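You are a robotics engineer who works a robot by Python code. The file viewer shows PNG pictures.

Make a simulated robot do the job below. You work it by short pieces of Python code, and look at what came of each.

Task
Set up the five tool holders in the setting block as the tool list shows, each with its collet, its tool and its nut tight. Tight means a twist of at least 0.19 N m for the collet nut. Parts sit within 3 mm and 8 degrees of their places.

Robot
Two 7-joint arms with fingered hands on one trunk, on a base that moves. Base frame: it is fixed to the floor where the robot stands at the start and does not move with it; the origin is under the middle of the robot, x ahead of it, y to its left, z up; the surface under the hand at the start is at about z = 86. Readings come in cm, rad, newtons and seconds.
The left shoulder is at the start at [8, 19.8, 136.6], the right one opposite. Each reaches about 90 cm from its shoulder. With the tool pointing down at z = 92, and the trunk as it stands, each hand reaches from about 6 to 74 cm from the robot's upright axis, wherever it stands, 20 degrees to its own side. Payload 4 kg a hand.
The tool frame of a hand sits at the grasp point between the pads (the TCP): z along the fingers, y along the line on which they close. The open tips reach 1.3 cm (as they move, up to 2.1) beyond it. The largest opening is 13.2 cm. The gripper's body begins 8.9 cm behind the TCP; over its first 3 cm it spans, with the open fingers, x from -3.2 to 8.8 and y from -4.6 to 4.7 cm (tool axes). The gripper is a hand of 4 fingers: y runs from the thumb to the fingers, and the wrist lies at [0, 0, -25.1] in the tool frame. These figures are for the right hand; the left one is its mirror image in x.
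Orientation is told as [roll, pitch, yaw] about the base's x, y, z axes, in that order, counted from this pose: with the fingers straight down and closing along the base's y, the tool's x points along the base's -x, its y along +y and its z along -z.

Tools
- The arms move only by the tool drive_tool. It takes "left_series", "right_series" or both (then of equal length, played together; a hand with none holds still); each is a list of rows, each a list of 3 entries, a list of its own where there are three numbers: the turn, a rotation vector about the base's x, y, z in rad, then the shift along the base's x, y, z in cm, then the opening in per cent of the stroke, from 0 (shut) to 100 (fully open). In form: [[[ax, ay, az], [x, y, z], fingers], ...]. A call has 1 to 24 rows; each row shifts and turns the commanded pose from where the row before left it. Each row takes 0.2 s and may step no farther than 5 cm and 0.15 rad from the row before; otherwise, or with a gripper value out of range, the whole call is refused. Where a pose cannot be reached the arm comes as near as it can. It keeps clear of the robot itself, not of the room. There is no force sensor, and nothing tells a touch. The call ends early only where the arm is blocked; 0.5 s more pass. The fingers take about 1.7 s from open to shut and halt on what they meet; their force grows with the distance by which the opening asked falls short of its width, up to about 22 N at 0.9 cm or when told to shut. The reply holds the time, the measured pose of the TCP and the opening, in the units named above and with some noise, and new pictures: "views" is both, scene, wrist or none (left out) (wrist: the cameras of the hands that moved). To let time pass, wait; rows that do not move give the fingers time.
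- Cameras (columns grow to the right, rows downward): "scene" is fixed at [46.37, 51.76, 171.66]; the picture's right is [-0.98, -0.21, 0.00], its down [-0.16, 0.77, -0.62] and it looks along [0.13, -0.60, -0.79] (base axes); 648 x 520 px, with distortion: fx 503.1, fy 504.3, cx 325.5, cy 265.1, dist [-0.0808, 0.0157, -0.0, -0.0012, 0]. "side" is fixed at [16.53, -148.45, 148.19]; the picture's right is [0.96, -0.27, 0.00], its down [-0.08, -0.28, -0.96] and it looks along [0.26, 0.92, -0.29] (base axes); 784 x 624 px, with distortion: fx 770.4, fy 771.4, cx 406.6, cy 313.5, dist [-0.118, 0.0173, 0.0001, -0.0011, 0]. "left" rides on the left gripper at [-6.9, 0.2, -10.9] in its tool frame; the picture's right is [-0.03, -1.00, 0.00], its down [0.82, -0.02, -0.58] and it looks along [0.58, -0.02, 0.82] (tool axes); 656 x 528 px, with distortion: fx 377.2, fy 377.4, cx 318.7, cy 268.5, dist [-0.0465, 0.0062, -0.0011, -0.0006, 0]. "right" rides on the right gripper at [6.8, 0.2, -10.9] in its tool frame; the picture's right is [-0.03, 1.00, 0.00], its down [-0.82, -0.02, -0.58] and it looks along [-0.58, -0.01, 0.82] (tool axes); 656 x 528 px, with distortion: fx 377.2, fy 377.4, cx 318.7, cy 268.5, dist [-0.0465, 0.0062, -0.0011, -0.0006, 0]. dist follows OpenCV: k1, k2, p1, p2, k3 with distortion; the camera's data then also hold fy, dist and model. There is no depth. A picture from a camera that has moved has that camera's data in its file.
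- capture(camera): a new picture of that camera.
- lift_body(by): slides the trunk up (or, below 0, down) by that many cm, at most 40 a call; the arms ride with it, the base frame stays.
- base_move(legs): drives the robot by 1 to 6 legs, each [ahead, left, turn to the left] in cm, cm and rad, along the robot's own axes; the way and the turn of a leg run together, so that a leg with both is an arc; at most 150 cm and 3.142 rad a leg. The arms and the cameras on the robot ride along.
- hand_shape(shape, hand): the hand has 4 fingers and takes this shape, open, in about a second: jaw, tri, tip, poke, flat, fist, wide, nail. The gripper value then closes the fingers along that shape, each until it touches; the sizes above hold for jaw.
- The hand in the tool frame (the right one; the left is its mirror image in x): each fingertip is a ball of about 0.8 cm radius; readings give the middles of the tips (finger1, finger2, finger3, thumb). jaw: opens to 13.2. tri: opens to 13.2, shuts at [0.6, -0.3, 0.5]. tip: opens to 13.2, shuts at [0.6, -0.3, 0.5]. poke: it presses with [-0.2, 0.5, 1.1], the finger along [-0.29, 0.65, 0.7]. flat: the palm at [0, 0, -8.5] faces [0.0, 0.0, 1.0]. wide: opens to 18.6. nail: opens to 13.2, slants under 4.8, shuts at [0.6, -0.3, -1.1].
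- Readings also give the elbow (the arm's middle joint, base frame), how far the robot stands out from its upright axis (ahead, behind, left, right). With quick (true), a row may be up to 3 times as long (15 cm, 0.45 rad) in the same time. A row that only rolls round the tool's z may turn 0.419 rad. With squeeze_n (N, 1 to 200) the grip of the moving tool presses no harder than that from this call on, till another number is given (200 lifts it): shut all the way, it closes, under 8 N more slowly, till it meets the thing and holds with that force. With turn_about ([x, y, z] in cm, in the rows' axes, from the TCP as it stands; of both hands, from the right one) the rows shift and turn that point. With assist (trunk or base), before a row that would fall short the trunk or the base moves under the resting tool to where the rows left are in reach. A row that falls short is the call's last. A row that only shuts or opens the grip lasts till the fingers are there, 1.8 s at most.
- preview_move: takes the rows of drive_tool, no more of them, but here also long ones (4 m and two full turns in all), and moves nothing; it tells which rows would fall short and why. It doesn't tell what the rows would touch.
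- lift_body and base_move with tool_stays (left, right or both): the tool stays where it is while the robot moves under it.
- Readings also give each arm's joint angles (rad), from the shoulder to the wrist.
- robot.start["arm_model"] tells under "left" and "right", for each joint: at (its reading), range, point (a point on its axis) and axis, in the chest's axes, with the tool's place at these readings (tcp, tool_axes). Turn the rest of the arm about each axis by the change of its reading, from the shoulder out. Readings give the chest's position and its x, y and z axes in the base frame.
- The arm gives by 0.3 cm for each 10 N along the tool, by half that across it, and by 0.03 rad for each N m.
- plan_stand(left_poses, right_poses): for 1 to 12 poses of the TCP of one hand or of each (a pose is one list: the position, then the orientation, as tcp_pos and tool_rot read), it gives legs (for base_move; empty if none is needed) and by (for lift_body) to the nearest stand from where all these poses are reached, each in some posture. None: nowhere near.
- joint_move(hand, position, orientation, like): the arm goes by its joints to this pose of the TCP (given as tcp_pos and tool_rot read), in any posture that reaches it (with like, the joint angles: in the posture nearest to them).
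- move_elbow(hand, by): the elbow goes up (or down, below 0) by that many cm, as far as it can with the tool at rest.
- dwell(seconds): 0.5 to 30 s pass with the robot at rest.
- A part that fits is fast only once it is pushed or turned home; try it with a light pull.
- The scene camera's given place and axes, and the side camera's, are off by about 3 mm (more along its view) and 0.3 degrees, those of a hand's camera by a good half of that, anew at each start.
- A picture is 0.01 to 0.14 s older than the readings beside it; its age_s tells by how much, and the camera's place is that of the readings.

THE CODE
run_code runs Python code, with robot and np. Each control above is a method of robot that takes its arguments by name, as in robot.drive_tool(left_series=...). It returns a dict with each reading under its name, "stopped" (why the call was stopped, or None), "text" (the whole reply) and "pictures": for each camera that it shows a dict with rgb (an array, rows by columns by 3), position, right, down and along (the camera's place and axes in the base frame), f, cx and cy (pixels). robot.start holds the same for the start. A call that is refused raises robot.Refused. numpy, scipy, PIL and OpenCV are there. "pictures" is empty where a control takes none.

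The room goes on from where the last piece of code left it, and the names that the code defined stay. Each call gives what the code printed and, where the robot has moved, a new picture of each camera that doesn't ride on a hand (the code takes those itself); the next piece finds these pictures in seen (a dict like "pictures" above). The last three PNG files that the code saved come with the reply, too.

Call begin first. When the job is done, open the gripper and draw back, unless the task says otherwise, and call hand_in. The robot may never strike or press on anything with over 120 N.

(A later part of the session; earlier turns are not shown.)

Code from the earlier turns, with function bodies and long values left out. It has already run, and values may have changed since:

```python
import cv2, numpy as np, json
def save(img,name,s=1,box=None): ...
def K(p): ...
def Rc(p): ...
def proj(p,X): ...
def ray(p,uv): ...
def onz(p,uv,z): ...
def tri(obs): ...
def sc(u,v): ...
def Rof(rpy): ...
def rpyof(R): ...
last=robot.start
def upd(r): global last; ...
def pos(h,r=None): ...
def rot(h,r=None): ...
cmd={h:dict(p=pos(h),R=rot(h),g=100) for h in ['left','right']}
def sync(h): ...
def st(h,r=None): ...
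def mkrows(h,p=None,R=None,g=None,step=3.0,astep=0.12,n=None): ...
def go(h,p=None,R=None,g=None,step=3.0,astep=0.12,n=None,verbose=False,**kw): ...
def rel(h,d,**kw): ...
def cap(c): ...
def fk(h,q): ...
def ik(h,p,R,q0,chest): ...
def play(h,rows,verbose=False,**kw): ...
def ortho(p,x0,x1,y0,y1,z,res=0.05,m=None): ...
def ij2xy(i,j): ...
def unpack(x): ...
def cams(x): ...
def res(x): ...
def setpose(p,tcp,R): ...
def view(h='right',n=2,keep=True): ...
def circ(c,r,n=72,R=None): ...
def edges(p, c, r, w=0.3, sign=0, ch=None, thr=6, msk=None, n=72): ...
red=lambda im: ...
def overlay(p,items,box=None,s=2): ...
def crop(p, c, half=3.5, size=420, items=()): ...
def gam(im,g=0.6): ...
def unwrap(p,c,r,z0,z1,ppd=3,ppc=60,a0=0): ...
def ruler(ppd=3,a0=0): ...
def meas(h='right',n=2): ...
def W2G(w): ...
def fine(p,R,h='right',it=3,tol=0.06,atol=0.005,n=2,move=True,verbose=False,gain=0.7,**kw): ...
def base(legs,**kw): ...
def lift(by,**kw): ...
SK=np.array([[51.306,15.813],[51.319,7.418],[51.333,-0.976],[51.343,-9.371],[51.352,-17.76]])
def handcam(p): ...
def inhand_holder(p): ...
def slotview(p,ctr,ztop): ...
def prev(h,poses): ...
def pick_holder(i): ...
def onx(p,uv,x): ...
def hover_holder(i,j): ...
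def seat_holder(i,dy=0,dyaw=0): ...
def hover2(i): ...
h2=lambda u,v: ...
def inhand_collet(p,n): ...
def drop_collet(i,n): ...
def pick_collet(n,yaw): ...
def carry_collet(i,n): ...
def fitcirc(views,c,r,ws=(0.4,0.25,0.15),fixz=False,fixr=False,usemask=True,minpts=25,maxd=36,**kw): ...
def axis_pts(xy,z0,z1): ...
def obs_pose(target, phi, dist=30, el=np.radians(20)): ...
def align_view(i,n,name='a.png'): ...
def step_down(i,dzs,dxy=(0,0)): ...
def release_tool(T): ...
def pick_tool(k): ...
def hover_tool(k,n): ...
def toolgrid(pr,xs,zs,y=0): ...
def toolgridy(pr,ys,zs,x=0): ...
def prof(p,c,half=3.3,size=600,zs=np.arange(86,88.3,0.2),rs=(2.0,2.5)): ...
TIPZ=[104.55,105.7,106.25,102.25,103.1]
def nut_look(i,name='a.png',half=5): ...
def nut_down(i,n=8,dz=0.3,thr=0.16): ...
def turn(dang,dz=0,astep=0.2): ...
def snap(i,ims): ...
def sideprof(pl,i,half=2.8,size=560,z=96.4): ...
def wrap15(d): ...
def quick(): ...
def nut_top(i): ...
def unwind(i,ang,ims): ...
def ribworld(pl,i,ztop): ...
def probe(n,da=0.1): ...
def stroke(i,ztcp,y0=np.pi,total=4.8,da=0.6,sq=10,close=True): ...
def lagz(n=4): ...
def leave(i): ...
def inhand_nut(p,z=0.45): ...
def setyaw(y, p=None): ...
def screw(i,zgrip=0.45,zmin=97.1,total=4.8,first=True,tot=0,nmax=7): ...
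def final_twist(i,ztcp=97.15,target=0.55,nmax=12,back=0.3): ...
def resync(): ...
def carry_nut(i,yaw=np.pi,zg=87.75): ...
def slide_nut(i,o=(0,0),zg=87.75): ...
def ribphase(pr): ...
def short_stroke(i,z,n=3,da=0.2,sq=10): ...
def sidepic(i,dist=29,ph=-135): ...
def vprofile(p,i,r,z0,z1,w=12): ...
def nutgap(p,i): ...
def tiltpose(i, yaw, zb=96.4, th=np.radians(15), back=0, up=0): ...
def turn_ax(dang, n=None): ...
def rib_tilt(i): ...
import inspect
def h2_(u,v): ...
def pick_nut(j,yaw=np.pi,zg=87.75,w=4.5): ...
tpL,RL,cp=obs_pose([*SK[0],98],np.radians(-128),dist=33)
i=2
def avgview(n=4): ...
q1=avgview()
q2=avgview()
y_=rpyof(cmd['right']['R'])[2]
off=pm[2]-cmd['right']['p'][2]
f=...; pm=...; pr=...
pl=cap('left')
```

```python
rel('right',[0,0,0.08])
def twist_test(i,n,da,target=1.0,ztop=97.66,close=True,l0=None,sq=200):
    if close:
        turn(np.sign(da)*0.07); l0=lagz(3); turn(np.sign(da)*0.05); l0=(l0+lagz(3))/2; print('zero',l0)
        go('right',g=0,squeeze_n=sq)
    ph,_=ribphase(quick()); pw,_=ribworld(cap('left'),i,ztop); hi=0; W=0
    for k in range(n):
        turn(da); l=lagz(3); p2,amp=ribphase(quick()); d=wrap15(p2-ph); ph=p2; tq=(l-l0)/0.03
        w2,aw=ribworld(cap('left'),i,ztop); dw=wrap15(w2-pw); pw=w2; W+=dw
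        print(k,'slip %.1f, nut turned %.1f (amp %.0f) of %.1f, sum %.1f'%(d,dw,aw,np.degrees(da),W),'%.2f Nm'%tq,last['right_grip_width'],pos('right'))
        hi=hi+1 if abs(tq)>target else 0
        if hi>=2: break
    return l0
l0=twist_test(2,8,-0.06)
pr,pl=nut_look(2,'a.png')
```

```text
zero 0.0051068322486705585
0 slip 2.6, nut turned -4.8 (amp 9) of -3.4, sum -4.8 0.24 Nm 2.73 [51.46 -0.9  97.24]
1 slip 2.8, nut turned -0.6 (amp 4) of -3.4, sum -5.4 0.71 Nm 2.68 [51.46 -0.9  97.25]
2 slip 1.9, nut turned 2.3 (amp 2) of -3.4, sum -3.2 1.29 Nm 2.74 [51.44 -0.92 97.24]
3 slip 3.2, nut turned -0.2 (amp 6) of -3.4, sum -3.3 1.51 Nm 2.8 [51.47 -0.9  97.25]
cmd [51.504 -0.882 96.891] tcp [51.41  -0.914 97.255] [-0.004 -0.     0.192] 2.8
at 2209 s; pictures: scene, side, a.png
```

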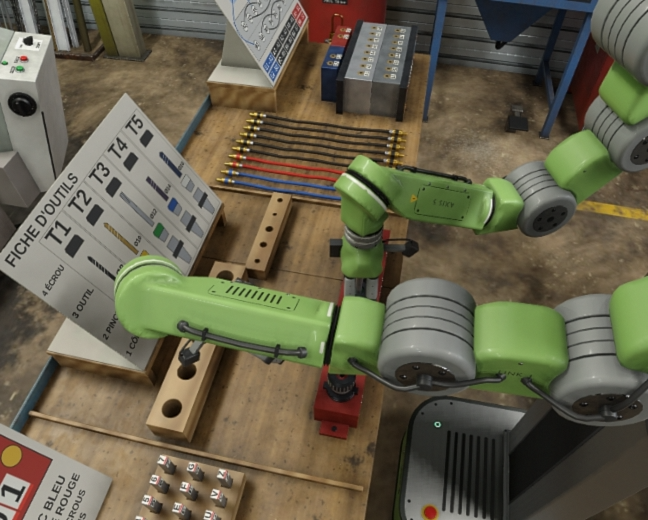

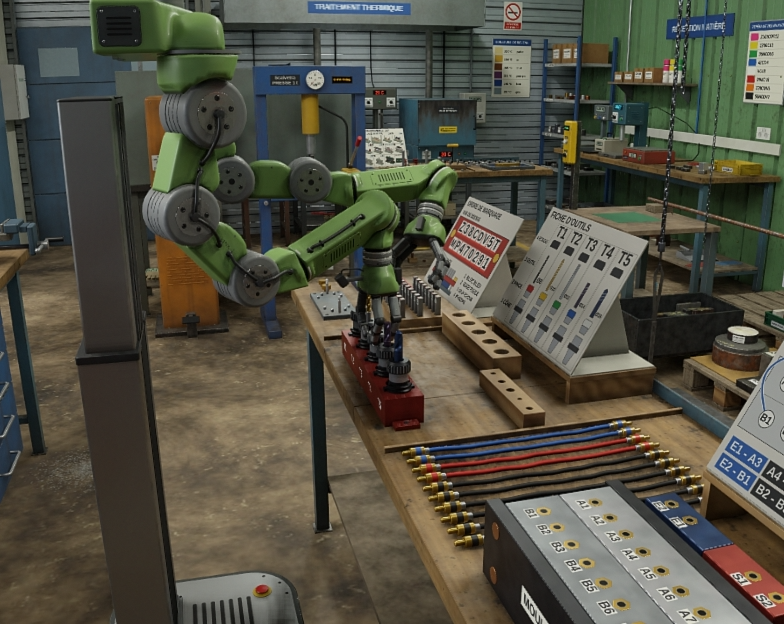

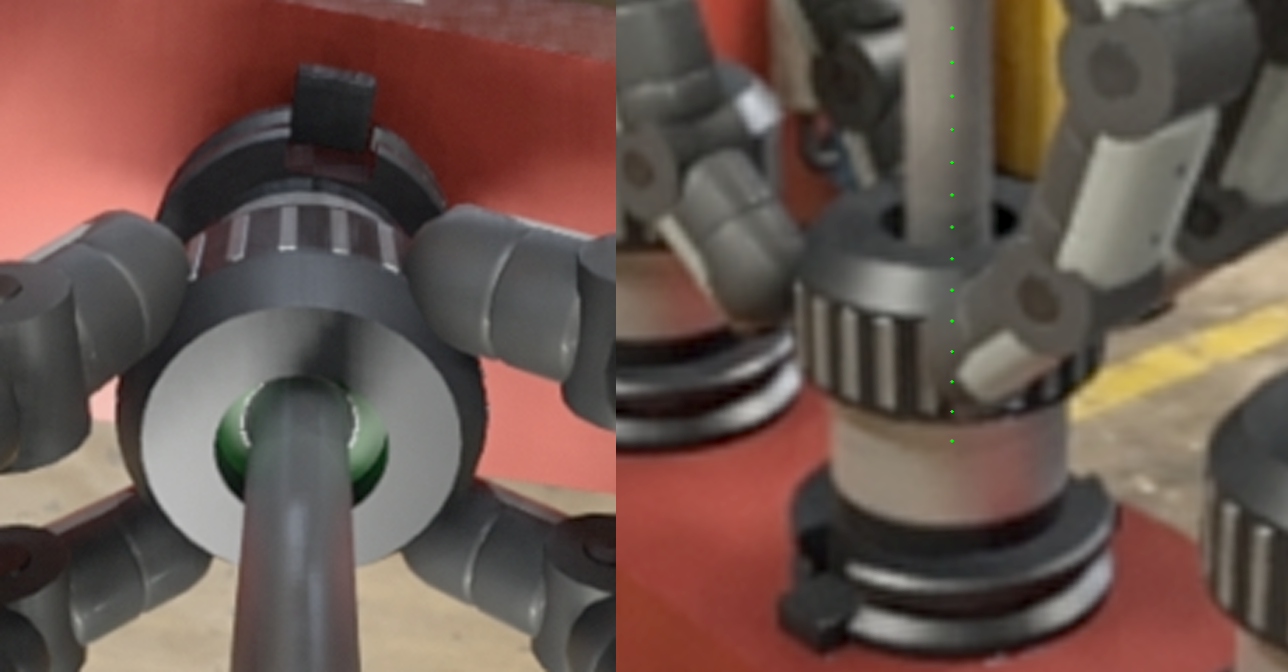

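```python
go('right',g=W2G(4.0))
l0=twist_test(2,14,0.06,target=1.7)
pr,pl=nut_look(2,'a.png')
```

```text
zero 0.002638367286898226
0 slip -1.5, nut turned 1.9 (amp 6) of 3.4, sum 1.9 -0.06 Nm 2.65 [51.51 -0.91 97.25]
1 slip -0.4, nut turned 2.9 (amp 9) of 3.4, sum 4.8 -0.04 Nm 2.68 [51.5  -0.92 97.25]
2 slip -0.3, nut turned 3.5 (amp 10) of 3.4, sum 8.3 0.04 Nm 2.67 [51.5  -0.92 97.25]
3 slip 0.1, nut turned 3.2 (amp 12) of 3.4, sum 11.5 -0.08 Nm 2.68 [51.5  -0.91 97.25]
4 slip 0.3, nut turned 3.5 (amp 14) of 3.4, sum 15.0 -0.25 Nm 2.67 [51.49 -0.91 97.25]
5 slip 0.0, nut turned 3.6 (amp 14) of 3.4, sum 18.6 -0.23 Nm 2.67 [51.49 -0.9  97.25]
6 slip 0.1, nut turned 3.7 (amp 14) of 3.4, sum 22.3 -0.04 Nm 2.74 [51.48 -0.9  97.26]
7 slip -0.2, nut turned 3.2 (amp 14) of 3.4, sum 25.6 -0.02 Nm 2.68 [51.48 -0.9  97.26]
8 slip 0.1, nut turned 3.2 (amp 14) of 3.4, sum 28.8 -0.17 Nm 2.68 [51.48 -0.89 97.26]
9 slip 0.1, nut turned 3.9 (amp 17) of 3.4, sum 32.7 0.01 Nm 2.74 [51.35 -0.99 97.19]
10 slip -0.1, nut turned 2.8 (amp 15) of 3.4, sum 35.5 -0.18 Nm 2.71 [51.35 -0.98 97.19]
11 slip -0.3, nut turned 3.4 (amp 14) of 3.4, sum 38.9 -0.11 Nm 2.74 [51.34 -0.98 97.19]
12 slip -0.1, nut turned 3.4 (amp 15) of 3.4, sum 42.4 0.04 Nm 2.71 [51.34 -0.98 97.19]
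13 slip 0.2, nut turned 3.6 (amp 12) of 3.4, sum 46.0 0.03 Nm 2.75 [51.33 -0.98 97.2 ]
cmd [51.504 -0.882 96.891] tcp [51.351 -0.948 97.228] [ 0.    -0.     1.105] 2.75
at 2248 s; pictures: scene, side, a.png
```

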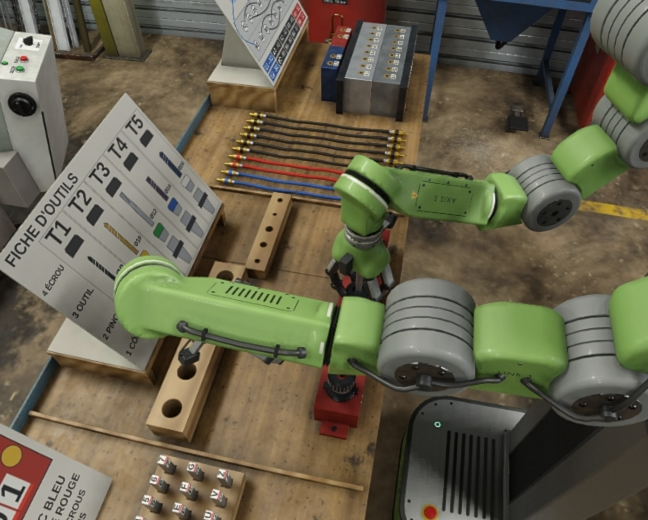

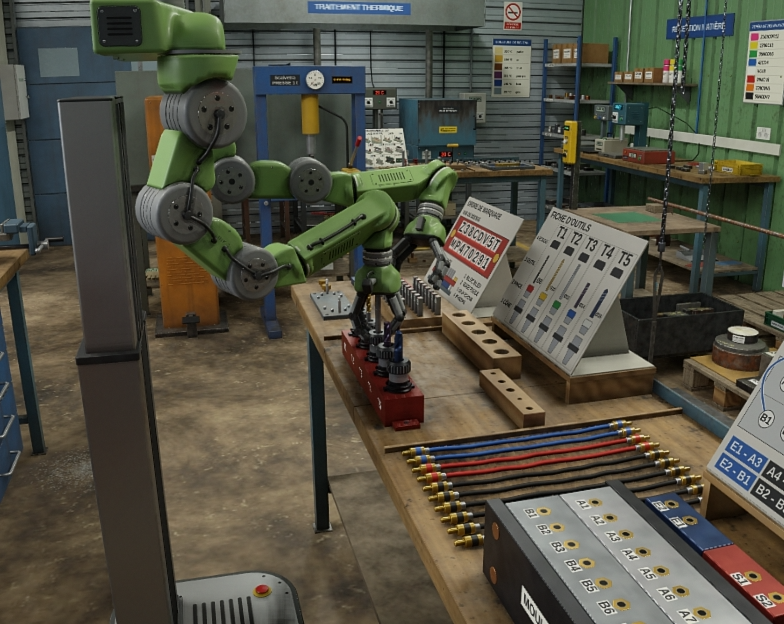

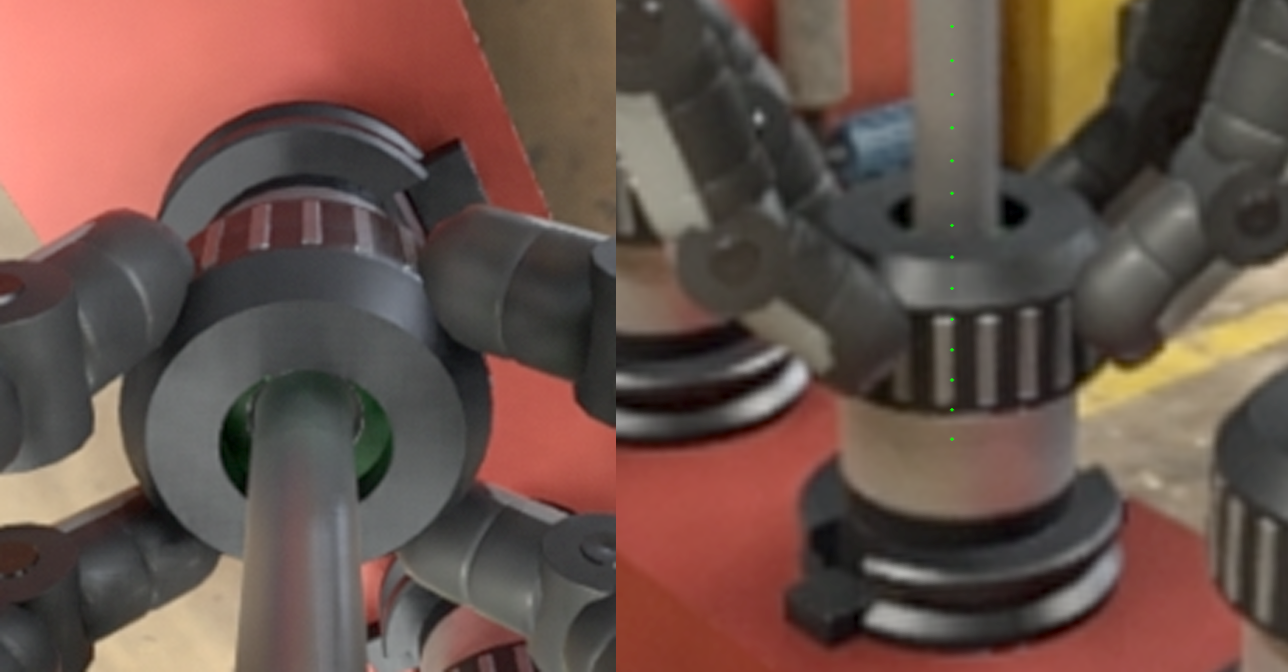

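```python
turn(-0.55)
l0=lagz(3); print(l0)
l0=twist_test(2,12,-0.06,target=1.0,close=False,l0=l0)
pr,pl=nut_look(2,'a.png')
```

```text
0.005814428861157431
0 slip -0.1, nut turned -3.4 (amp 12) of -3.4, sum -3.4 0.11 Nm 2.69 [51.36 -1.01 97.18]
1 slip -0.3, nut turned -3.3 (amp 11) of -3.4, sum -6.7 0.07 Nm 2.73 [51.37 -1.02 97.18]
2 slip 0.5, nut turned -3.4 (amp 9) of -3.4, sum -10.1 0.06 Nm 2.72 [51.37 -1.02 97.19]
3 slip -0.3, nut turned -3.7 (amp 6) of -3.4, sum -13.7 -0.09 Nm 2.72 [51.37 -1.03 97.17]
4 slip -0.1, nut turned -2.2 (amp 4) of -3.4, sum -15.9 -0.05 Nm 2.72 [51.37 -1.03 97.17]
5 slip 0.1, nut turned -3.0 (amp 5) of -3.4, sum -18.9 -0.10 Nm 2.72 [51.37 -1.04 97.17]
6 slip 0.4, nut turned -3.6 (amp 5) of -3.4, sum -22.5 -0.00 Nm 2.71 [51.37 -1.02 97.18]
7 slip 0.3, nut turned -5.1 (amp 3) of -3.4, sum -27.7 -0.03 Nm 2.66 [51.38 -1.04 97.18]
8 slip 0.0, nut turned -2.9 (amp 2) of -3.4, sum -30.5 0.10 Nm 2.66 [51.38 -1.04 97.18]
9 slip -0.2, nut turned -3.7 (amp 2) of -3.4, sum -34.2 -0.06 Nm 2.66 [51.38 -1.04 97.18]
10 slip 0.1, nut turned -4.7 (amp 3) of -3.4, sum -38.9 -0.05 Nm 2.66 [51.38 -1.04 97.18]
11 slip -0.1, nut turned -5.7 (amp 1) of -3.4, sum -44.6 -0.08 Nm 2.66 [51.37 -1.03 97.17]
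cmd [51.504 -0.882 96.891] tcp [51.398 -1.006 97.233] [-0.003 -0.003 -0.165] 2.66
at 2279 s; pictures: scene, side, a.png
```

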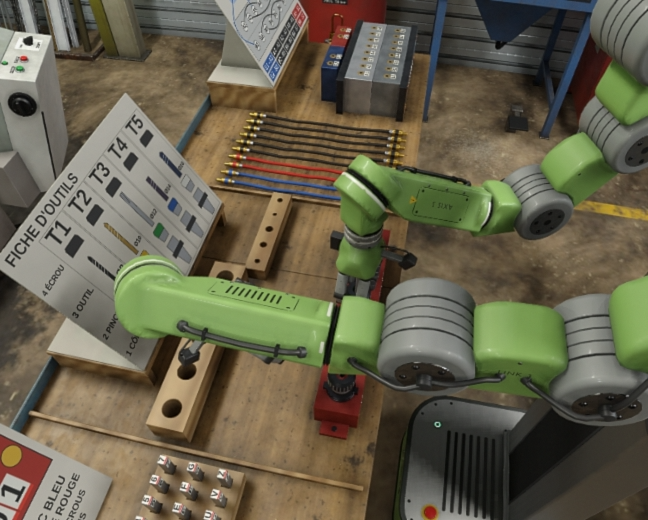

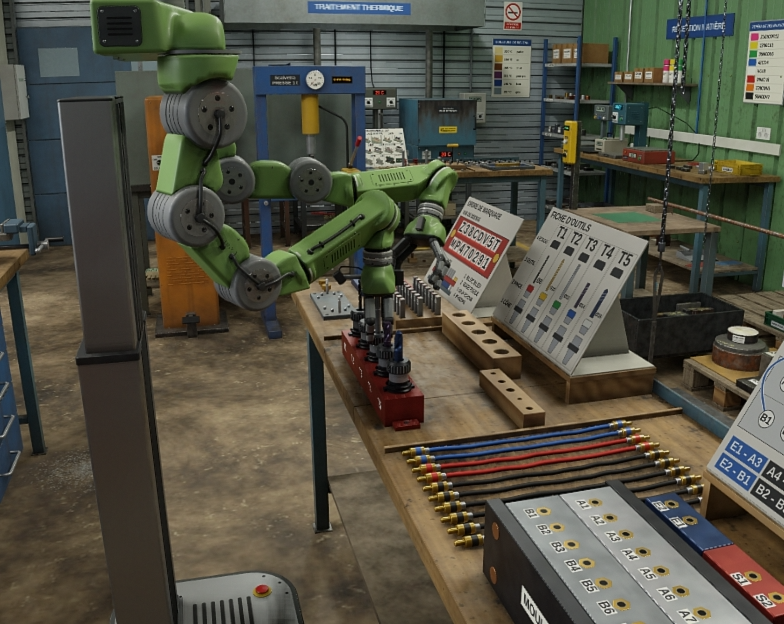

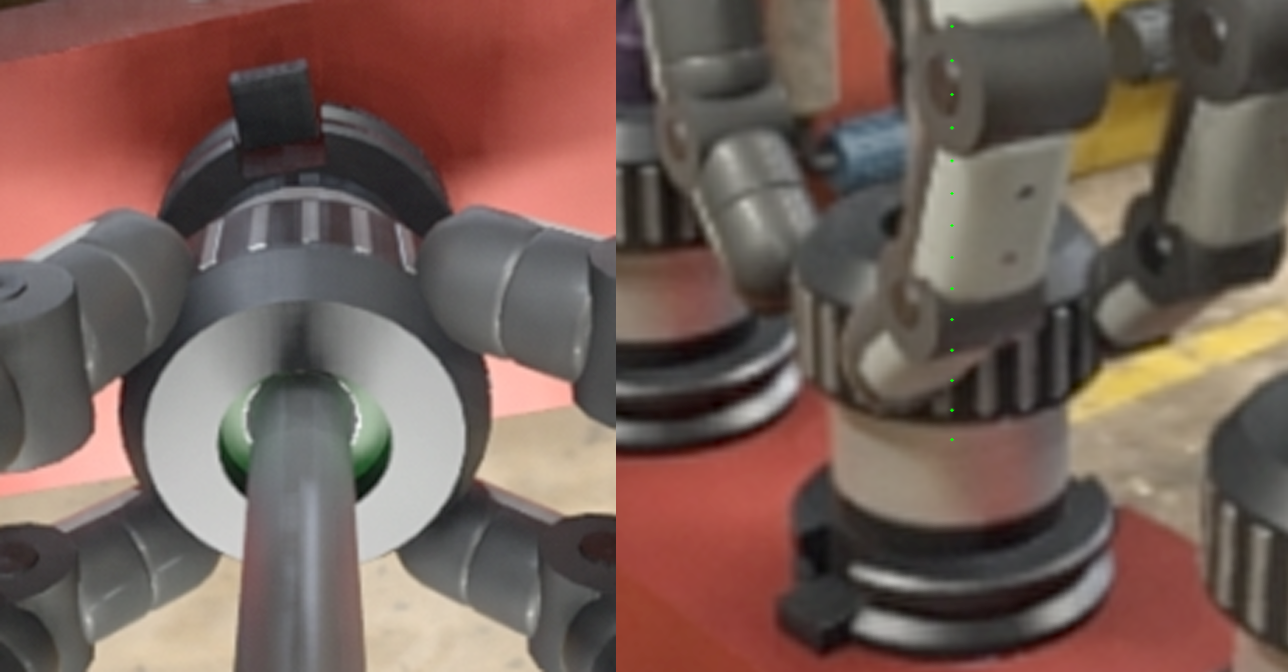

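```python
def run_down(i,n,da=-0.2,l0=0.0,target=0.45):
    ph,_=ribphase(quick()); hi=0
    for k in range(n):
        turn(da); l=lagz(2); p2,amp=ribphase(quick()); d=wrap15(p2-ph); ph=p2; tq=(l-l0)/0.03
        print(k,'slip %.1f'%d,'%.2f Nm'%tq,last['right_grip_width'],pos('right'),round(rpyof(cmd['right']['R'])[2],2))
        if tq>target: return True
    return False
hit=run_down(2,7,l0=l0)
if not hit:
    go('right',g=W2G(4.0)); rel('right',[0,0,0.3])
    turn(3.0,astep=0.3); turn(-0.1)
    pr,f=nut_top(2); print(pr['tcp'],f)
    fine([*SK[2],97.36],[0,0,rpyof(cmd['right']['R'])[2]],move=False,it=2,atol=0.02)
    turn(-0.08); l0=lagz(3); turn(-0.08); l0=(l0+lagz(3))/2; print('zero',l0)
    go('right',g=0,squeeze_n=200)
    hit=run_down(2,13,l0=l0,da=-0.15)
print(hit)
pr,pl=nut_look(2,'a.png')
```

```text
0 slip 0.3 0.03 Nm 2.66 [51.41 -1.02 97.19] -0.37
1 slip -0.1 -0.17 Nm 2.66 [51.4  -1.03 97.19] -0.57
2 slip -0.0 0.00 Nm 2.66 [51.4  -1.04 97.18] -0.77
3 slip -0.1 -0.12 Nm 2.66 [51.38 -1.04 97.18] -0.97
4 slip -0.1 -0.04 Nm 2.75 [51.37 -1.05 97.17] -1.17
5 slip 0.1 -0.01 Nm 2.73 [51.37 -1.07 97.17] -1.37
6 slip 0.2 0.12 Nm 2.73 [51.37 -1.06 97.17] -1.57
[51.325 -0.93  97.529] {'c': array([-0.09 , -0.009,  0.074]), 'r': 1.03, 'nv': 1, 'n': 61, 'med': 0.005}
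  fine 2 [-0.036  0.024 -0.002] [-0.001  0.004 -0.001]
zero 0.0026985741302800762
0 slip -0.1 0.20 Nm 2.72 [51.41 -1.   97.26] 1.02
1 slip 0.2 0.25 Nm 2.72 [51.41 -1.   97.26] 0.87
2 slip 0.5 0.40 Nm 2.72 [51.42 -0.99 97.26] 0.72
3 slip 0.3 0.29 Nm 2.72 [51.43 -1.   97.25] 0.57
4 slip 0.7 0.31 Nm 2.75 [51.42 -1.   97.25] 0.42
5 slip 0.5 0.52 Nm 2.75 [51.43 -1.   97.25] 0.27
True
cmd [51.483 -0.868 97.01 ] tcp [51.417 -0.975 97.307] [0.001 0.003 0.287] 2.75
at 2317 s; pictures: scene, side, a.png
```

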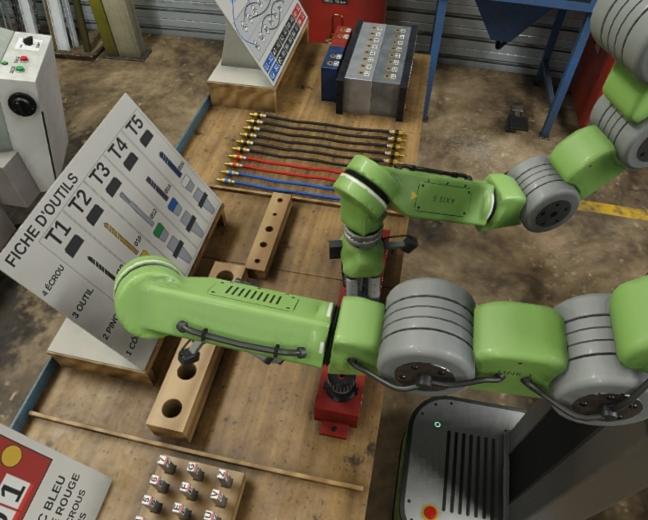

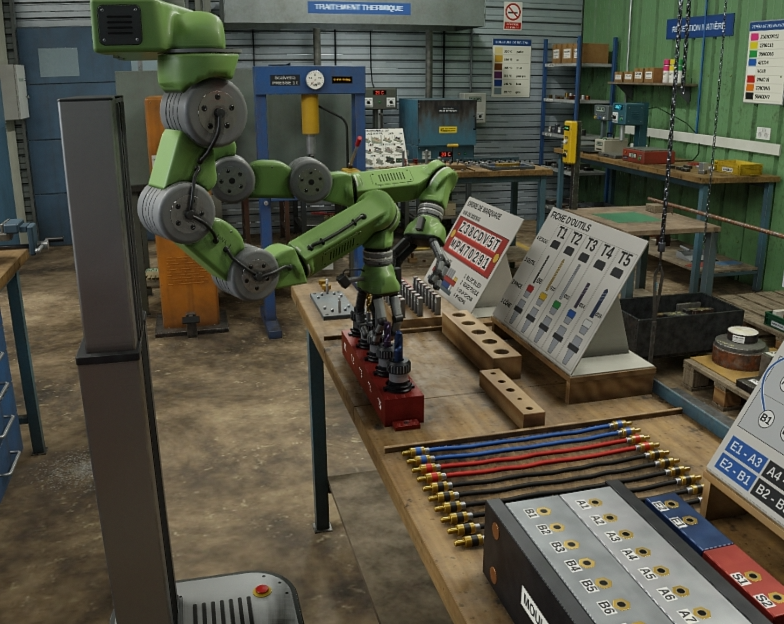

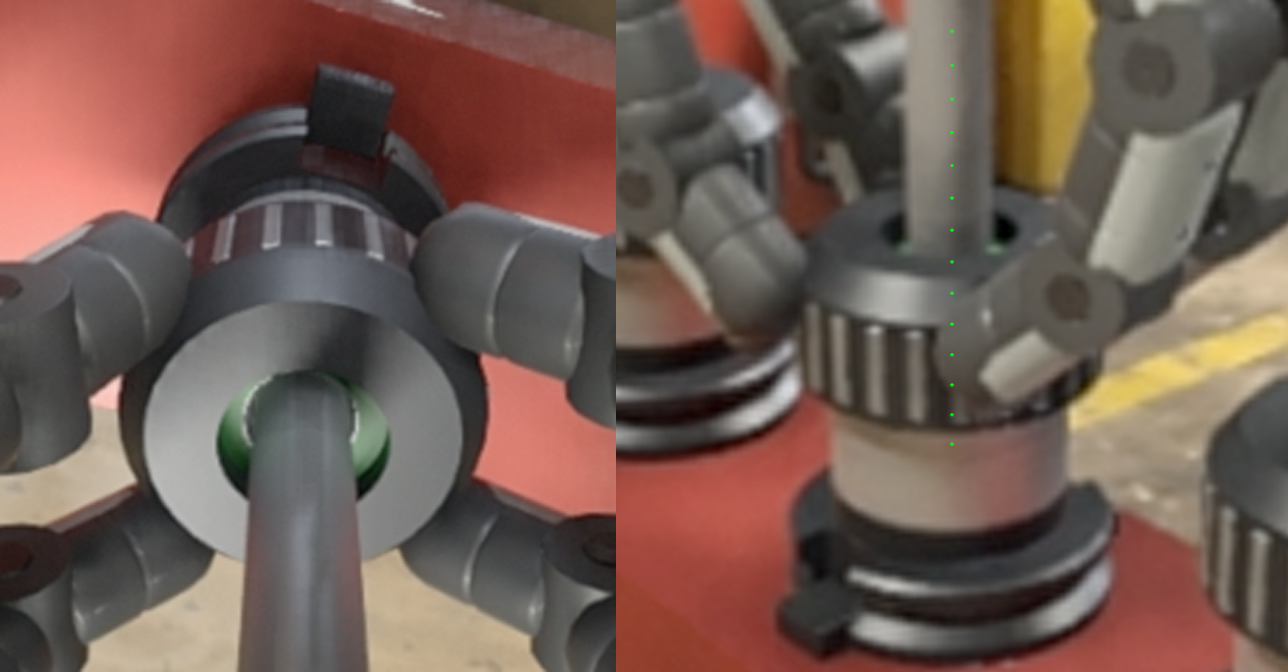

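```python
l0=twist_test(2,8,-0.08,target=0.75,close=False,l0=l0)
go('right',g=W2G(4.0))
print('light counter-twist')
l1=twist_test(2,4,0.04,target=0.3,sq=6)
go('right',g=W2G(4.0))
```

```text
0 slip -0.0, nut turned -6.7 (amp 4) of -4.6, sum -6.7 0.46 Nm 2.76 [51.43 -1.01 97.25]
1 slip -0.0, nut turned 7.4 (amp 2) of -4.6, sum 0.7 0.67 Nm 2.76 [51.43 -1.01 97.25]
2 slip 0.4, nut turned -6.4 (amp 1) of -4.6, sum -5.7 0.60 Nm 2.76 [51.44 -1.01 97.25]
3 slip 0.3, nut turned -2.9 (amp 2) of -4.6, sum -8.6 0.80 Nm 2.76 [51.44 -1.01 97.25]
4 slip 0.5, nut turned 6.4 (amp 2) of -4.6, sum -2.2 0.68 Nm 2.74 [51.44 -1.   97.25]
5 slip 0.3, nut turned -7.3 (amp 3) of -4.6, sum -9.6 0.78 Nm 2.74 [51.45 -1.01 97.25]
6 slip 0.2, nut turned -4.4 (amp 3) of -4.6, sum -13.9 0.88 Nm 2.74 [51.45 -1.01 97.25]
light counter-twist
zero 0.004055885277374351
0 slip -0.4, nut turned -0.4 (amp 1) of 2.3, sum -0.4 -0.13 Nm 2.9 [51.38 -0.84 97.43]
1 slip -2.1, nut turned 1.1 (amp 2) of 2.3, sum 0.7 -0.15 Nm 2.87 [51.38 -0.86 97.41]
2 slip -2.1, nut turned 1.6 (amp 2) of 2.3, sum 2.3 -0.29 Nm 2.87 [51.37 -0.86 97.4 ]
3 slip -1.6, nut turned 1.3 (amp 2) of 2.3, sum 3.6 -0.47 Nm 2.88 [51.38 -0.86 97.41]
at 2349 s; pictures: scene, side
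```

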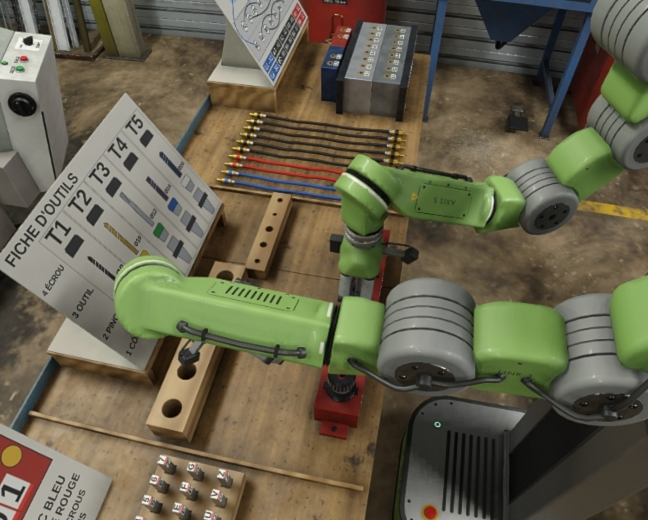

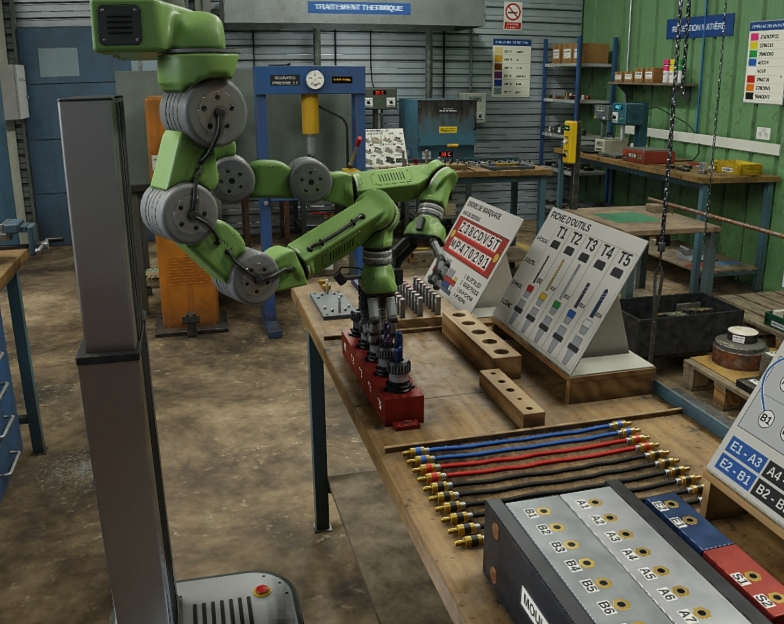

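```python
rel('right',[0,0,0.5],g=W2G(4.5))
resync()
go('right',[*SK[2],99],[0,0,0],step=1)
leave(2)
go('right',[63,-9,107],None)
p=sidepic(2); print('T3',nutgap(p,2))
save(gam(crop(p,[*SK[2],96],9,800,[]),0.8),'b.png')
def visit(i,yaw=0.0):
    tpL,RL,cp=obs_pose([*SK[i],98],np.radians(-128),dist=33)
    zh=TIPZ[i]+2.0
    go('right',[61,SK[i][1],zh],[0,0,yaw],g=W2G(4.5))
    go('left',tpL,RL)
    fine([57,SK[i][1],zh],[0,0,yaw],it=1,step=2)
    go('right',cmd['right']['p']+[SK[i][0]-57,0,0],step=1.5)
    fine([*SK[i],zh],[0,0,yaw],it=1,move=False)
    go('right',cmd['right']['p']+[0,0,98.6-zh],step=1.2)
    fine([*SK[i],98.6],[0,0,yaw],it=1,move=False)
    go('right',cmd['right']['p']+[0,0,-1.4],step=0.7)
    fine([*SK[i],97.2],[0,0,yaw],it=1,move=False)
    print(last['right_joint angles'])
    return nut_look(i)
prev('right',[([61,SK[3][1],104.25],[0,0,0]),([*SK[3],104.25],[0,0,0]),([*SK[3],97.2],[0,0,0]),([*SK[3],97.2],[0,0,1.3]),([*SK[3],104.25],[0,0,0]),([61,SK[3][1],104.25],[0,0,0]),([61,SK[4][1],105.1],[0,0,0]),([*SK[4],105.1],[0,0,0]),([*SK[4],97.2],[0,0,0])])
```

```text
left cmd-meas [ 0.08  0.14 -0.27]
right cmd-meas [ 0.111  0.031 -0.301]
T3 (np.float64(95.43), np.float64(93.61), np.float64(1.82))
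every row is in reach
right fingertips at the last pose, as now bent (base frame): [[49.6, -14.7, 96.7], [53.2, -14.7, 96.7], [53.2, -20.7, 96.7], [49.6, -20.7, 96.7]]
at 2359 s; pictures: scene, side, b.png
```

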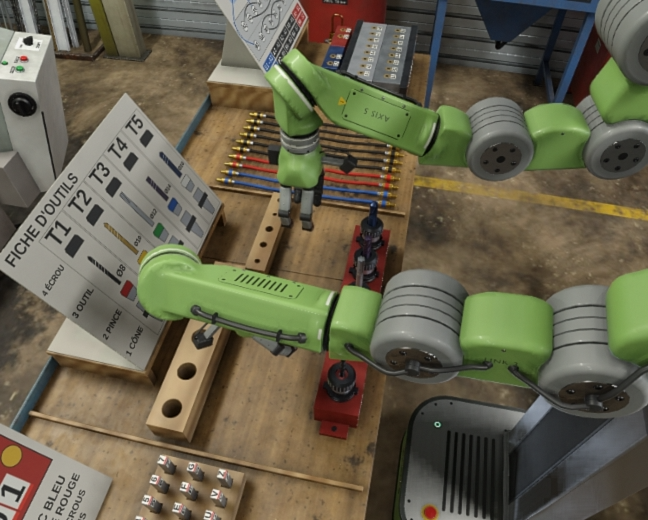

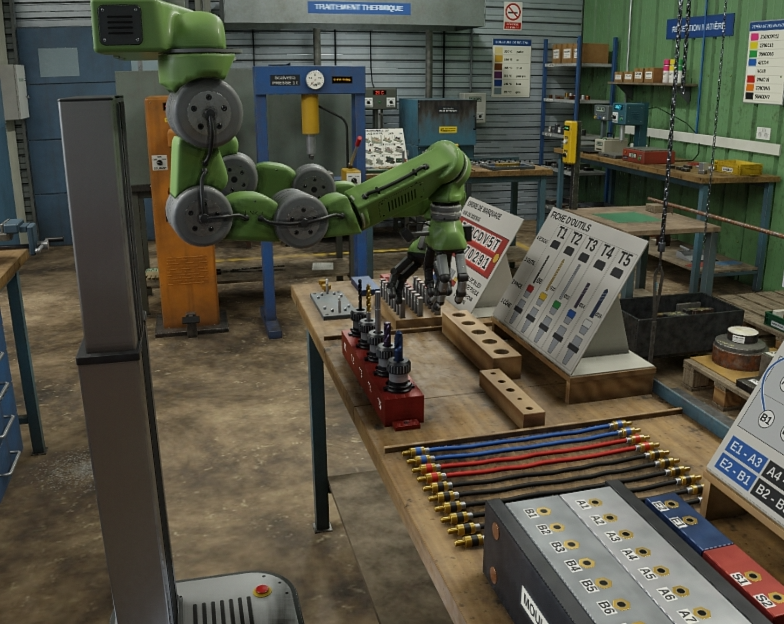

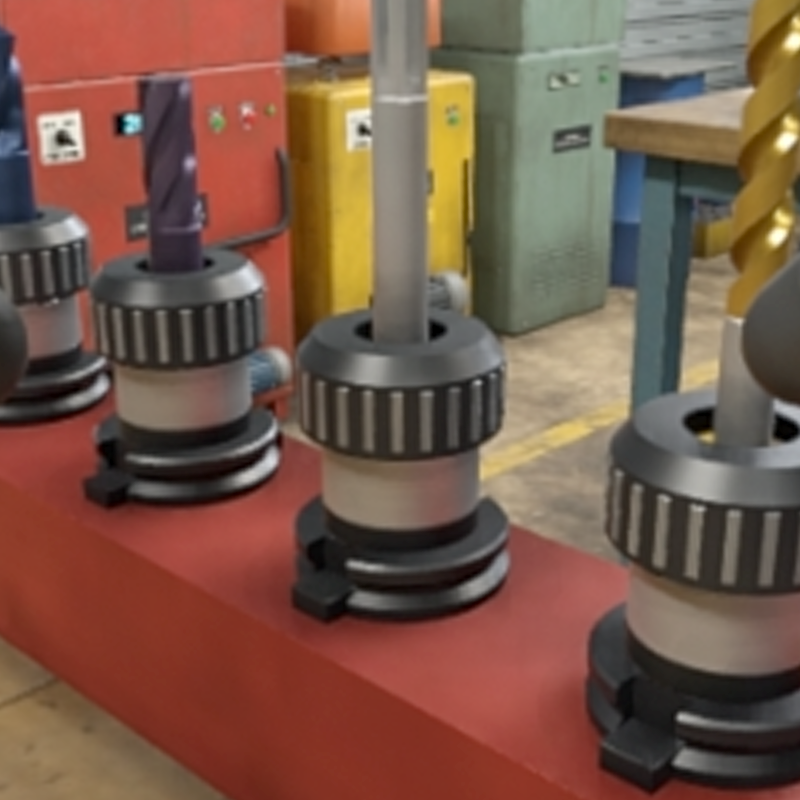

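```python
def visit(i,yaw=0.0):
    tpL,RL,cp=obs_pose([*SK[i],98],np.radians(-128),dist=33)
    zh=TIPZ[i]+2.2
    go('right',[61,SK[i][1],zh],[0,0,yaw],g=W2G(4.5))
    fine([57,SK[i][1],zh],[0,0,yaw],it=1,step=2)
    go('left',tpL,RL)
    go('right',cmd['right']['p']+[SK[i][0]-57,0,0],step=1.5)
    fine([*SK[i],zh],[0,0,yaw],it=1,move=False)
    go('right',cmd['right']['p']+[0,0,98.6-zh],step=1.2)
    fine([*SK[i],98.6],[0,0,yaw],it=1,move=False)
    go('right',cmd['right']['p']+[0,0,-1.4],step=0.7)
    fine([*SK[i],97.2],[0,0,yaw],it=1,move=False)
    print(last['right_joint angles'])
    return nut_look(i)
visit(3)
turn(0.9,astep=0.3); go('right',g=W2G(4.0))
print('light counter-twist')
twist_test(3,5,0.04,target=0.3,sq=6,ztop=97.6)
go('right',g=W2G(4.0))
```

```text
fine 1 [-0.085  0.025  0.157] [-0.     0.002  0.001]
  fine 1 [-0.058 -0.04   0.086] [-0.     0.001 -0.003]
  fine 1 [ 0.202 -0.102  0.332] [-0.001 -0.001  0.001]
  fine 1 [ 0.005 -0.002  0.092] [-0.001 -0.002  0.001]
[-0.187, -0.593, 1.189, 1.251, 2.274, 2.339, 0.89]
cmd [51.263 -9.414 97.084] tcp [51.341 -9.368 97.108] [ 0.001  0.001 -0.001] 4.58
light counter-twist
zero 0.002721925952437896
0 slip 0.1, nut turned 1.6 (amp 15) of 2.3, sum 1.6 -0.12 Nm 3.07 [51.39 -9.42 97.06]
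1 slip -0.9, nut turned -1.6 (amp 13) of 2.3, sum 0.0 -0.12 Nm 2.84 [51.36 -9.39 97.09]
2 slip -2.6, nut turned -0.0 (amp 13) of 2.3, sum -0.0 -0.20 Nm 2.8 [51.35 -9.43 97.11]
3 slip -1.2, nut turned 0.1 (amp 12) of 2.3, sum 0.1 -0.27 Nm 2.85 [51.32 -9.43 97.11]
4 slip -3.4, nut turned 0.2 (amp 12) of 2.3, sum 0.2 -0.15 Nm 2.79 [51.37 -9.41 97.11]
at 2400 s; pictures: scene, side, a.png
```

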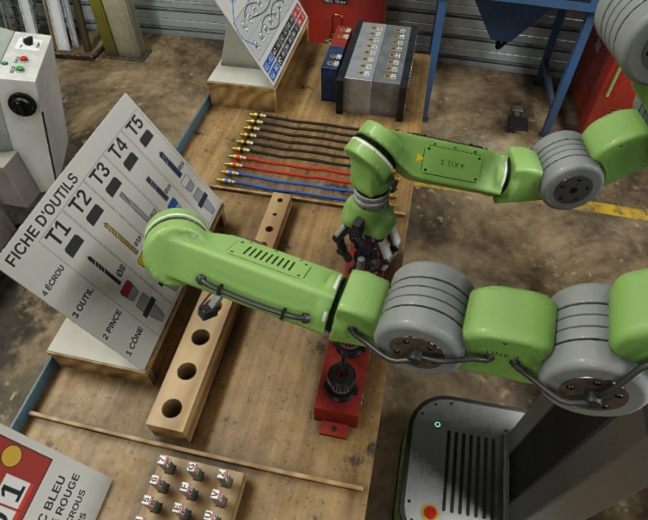

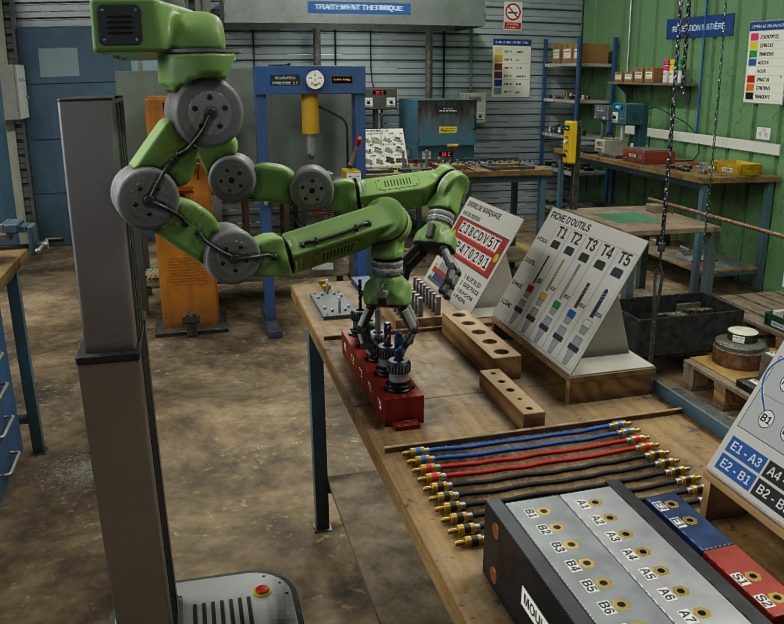

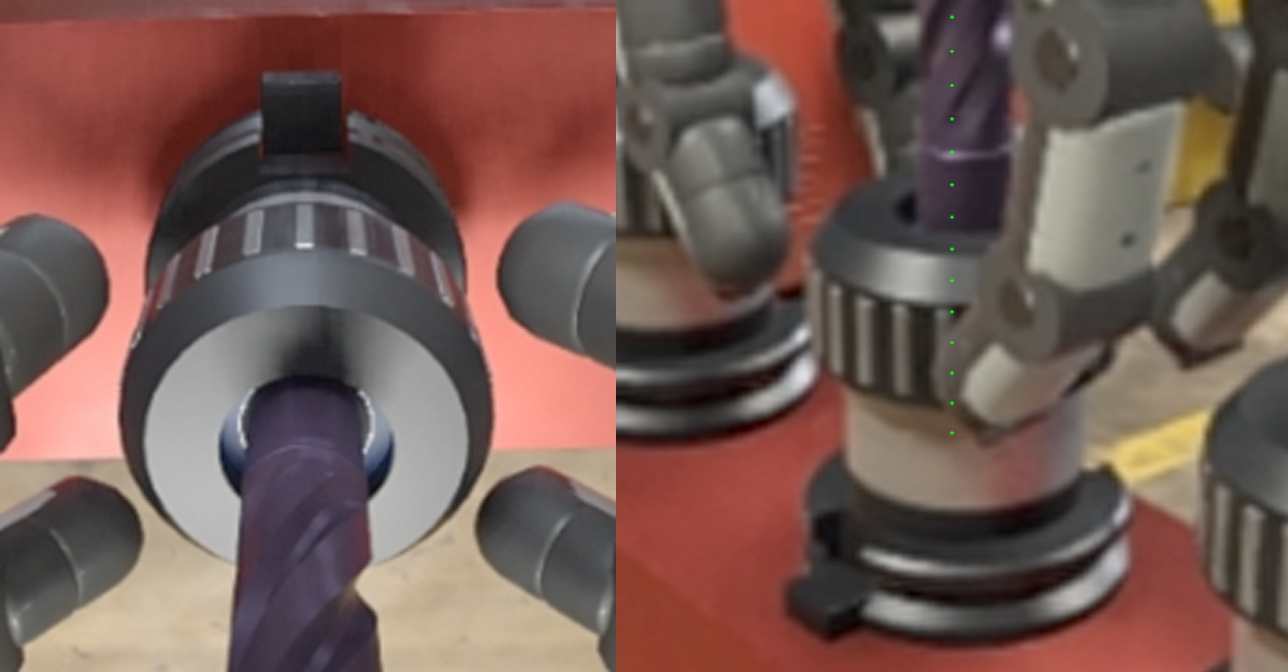

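```python
twist_test(3,8,-0.05,target=0.7,ztop=97.6)
go('right',g=W2G(4.5))
resync()
go('right',[*SK[3],98.5],[0,0,0],step=1)
go('right',[*SK[3],TIPZ[3]+2.2],None,step=1.5)
go('right',[61,SK[3][1],TIPZ[3]+2.2],None)
visit(4)
turn(0.9,astep=0.3); go('right',g=W2G(4.0))
print('light counter-twist')
twist_test(4,5,0.04,target=0.3,sq=6,ztop=97.6)
go('right',g=W2G(4.0))
```

```text
zero 0.0048505768983069224
0 slip 0.4, nut turned -3.8 (amp 14) of -2.9, sum -3.8 0.14 Nm 2.77 [51.28 -9.41 96.96]
1 slip 2.2, nut turned -0.2 (amp 15) of -2.9, sum -4.0 0.34 Nm 2.74 [51.28 -9.4  96.96]
2 slip 1.6, nut turned -0.9 (amp 15) of -2.9, sum -4.9 0.50 Nm 2.73 [51.27 -9.4  96.95]
3 slip 0.9, nut turned -1.5 (amp 16) of -2.9, sum -6.4 0.78 Nm 2.73 [51.26 -9.4  96.96]
4 slip 0.4, nut turned -2.6 (amp 15) of -2.9, sum -9.1 0.88 Nm 2.73 [51.26 -9.4  96.96]
left cmd-meas [-0.071  0.062 -0.047]
right cmd-meas [-0.016 -0.012  0.081]
  fine 1 [0.02  0.075 0.19 ] [0.    0.002 0.003]
  fine 1 [-0.001 -0.099 -0.157] [-0.001  0.002  0.004]
  fine 1 [-0.017  0.012 -0.027] [-0.001  0.001  0.003]
  fine 1 [-0.022  0.006  0.128] [ 0.007 -0.     0.003]
[0.059, -0.599, 1.164, 1.304, 2.238, 2.379, 0.616]
cmd [ 51.341 -17.691  97.106] tcp [ 51.374 -17.766  97.069] [-0.007  0.    -0.003] 4.45
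light counter-twist
zero -0.0053025928846204
0 slip -0.9, nut turned 1.9 (amp 13) of 2.3, sum 1.9 0.05 Nm 2.94 [ 51.41 -17.68  97.14]
1 slip -2.1, nut turned 0.6 (amp 12) of 2.3, sum 2.5 0.04 Nm 2.9 [ 51.43 -17.68  97.13]
2 slip -2.5, nut turned 0.0 (amp 11) of 2.3, sum 2.5 0.04 Nm 2.91 [ 51.44 -17.68  97.12]
3 slip -2.4, nut turned 0.1 (amp 10) of 2.3, sum 2.5 -0.10 Nm 2.79 [ 51.43 -17.69  97.13]
4 slip -1.8, nut turned 0.1 (amp 10) of 2.3, sum 2.6 -0.29 Nm 2.79 [ 51.43 -17.7   97.14]
at 2465 s; pictures: scene, side, a.png
```

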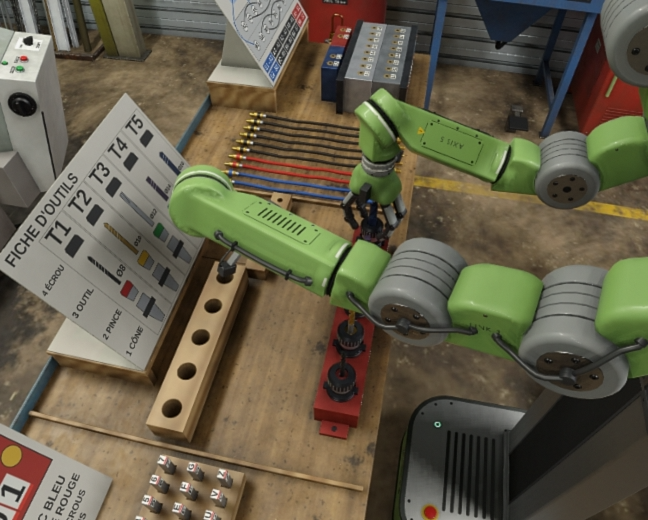

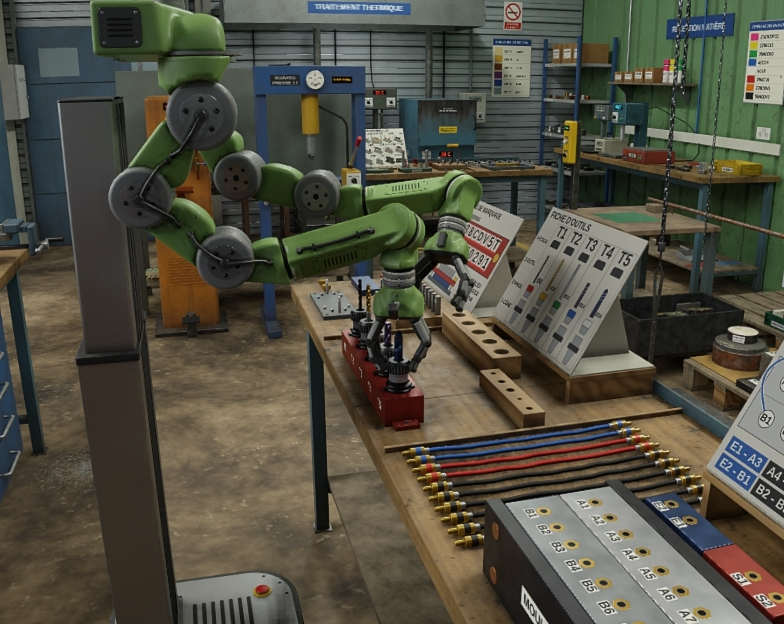

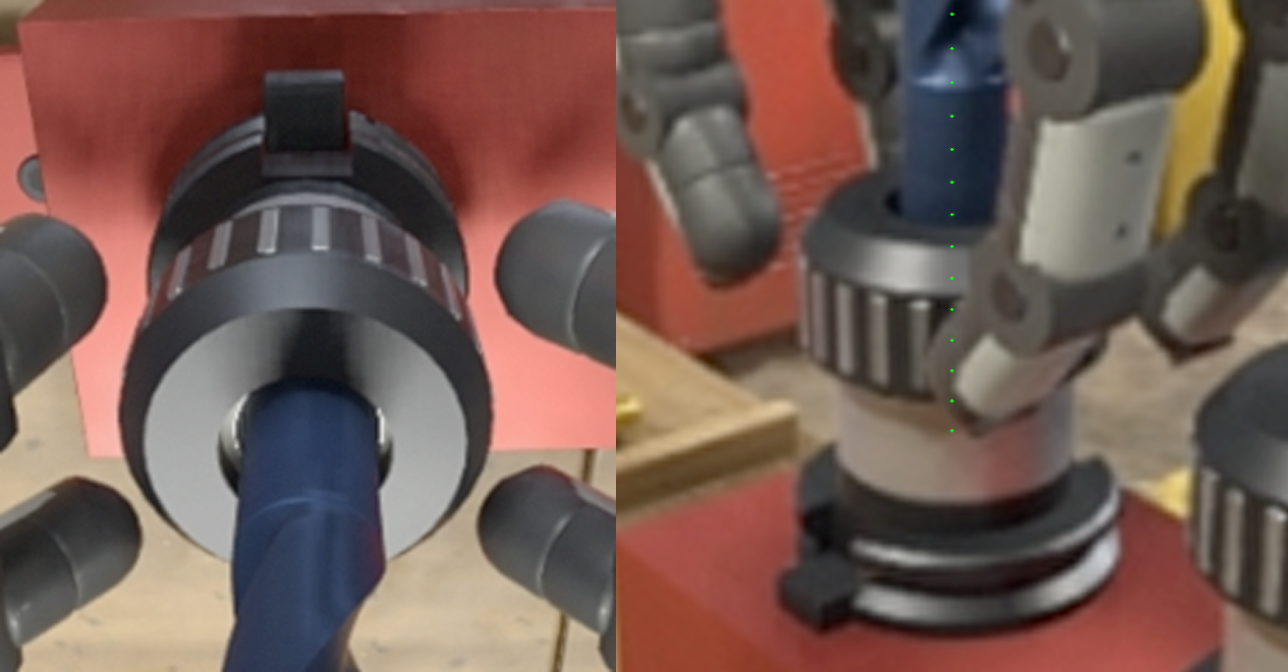

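```python
twist_test(4,8,-0.05,target=0.7,ztop=97.6)
def depart(i):
    go('right',g=W2G(4.5))
    resync()
    go('right',[*SK[i],98.5],[0,0,0],step=1)
    go('right',[*SK[i],TIPZ[i]+2.2],None,step=1.5)
    go('right',[61,SK[i][1],TIPZ[i]+2.2],None)
depart(4)
tpL,RL,cp=obs_pose([*SK[2],98],np.radians(-128),dist=33); go('left',tpL,RL)
go('right',[61,-9.4,107.9],[0,0,0])
base([[0.2,9.0,0]])
print(last['trunk travel left (down, up)'])
prev('right',[([61,SK[1][1],107.9],[0,0,0]),([57,SK[1][1],107.9],[0,0,0]),([*SK[1],107.9],[0,0,0]),([*SK[1],97.2],[0,0,0])])
```

```text
zero 0.0024604494644203103
0 slip 1.3, nut turned -1.5 (amp 12) of -2.9, sum -1.5 0.21 Nm 2.67 [ 51.4  -17.82  97.15]
1 slip 1.9, nut turned -0.0 (amp 11) of -2.9, sum -1.6 0.44 Nm 2.68 [ 51.43 -17.82  97.16]
2 slip 1.3, nut turned -0.4 (amp 12) of -2.9, sum -2.0 0.66 Nm 2.7 [ 51.43 -17.77  97.17]
3 slip 1.0, nut turned -1.8 (amp 12) of -2.9, sum -3.8 0.65 Nm 2.72 [ 51.37 -17.81  97.02]
4 slip 3.0, nut turned 2.5 (amp 13) of -2.9, sum -1.3 0.60 Nm 2.73 [ 51.48 -17.59  97.13]
5 slip 2.1, nut turned -0.3 (amp 14) of -2.9, sum -1.6 0.79 Nm 2.71 [ 51.37 -17.6   97.14]
6 slip 0.3, nut turned -2.0 (amp 12) of -2.9, sum -3.6 0.75 Nm 2.7 [ 51.37 -17.6   97.15]
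left cmd-meas [-0.027 -0.012  0.018]
right cmd-meas [-0.116  0.048 -0.087]
base [10.17, 13.05, 0.001] [10.89, 13.22, 143.31] [61.05, -0.46, 108.21]
[-84.2, -0.2]
every row is in reach
right fingertips at the last pose, as now bent (base frame): [[49.6, 10.6, 96.7], [53.2, 10.6, 96.7], [53.2, 4.4, 96.8], [49.5, 4.5, 96.8]]
at 2503 s; pictures: scene, side
```

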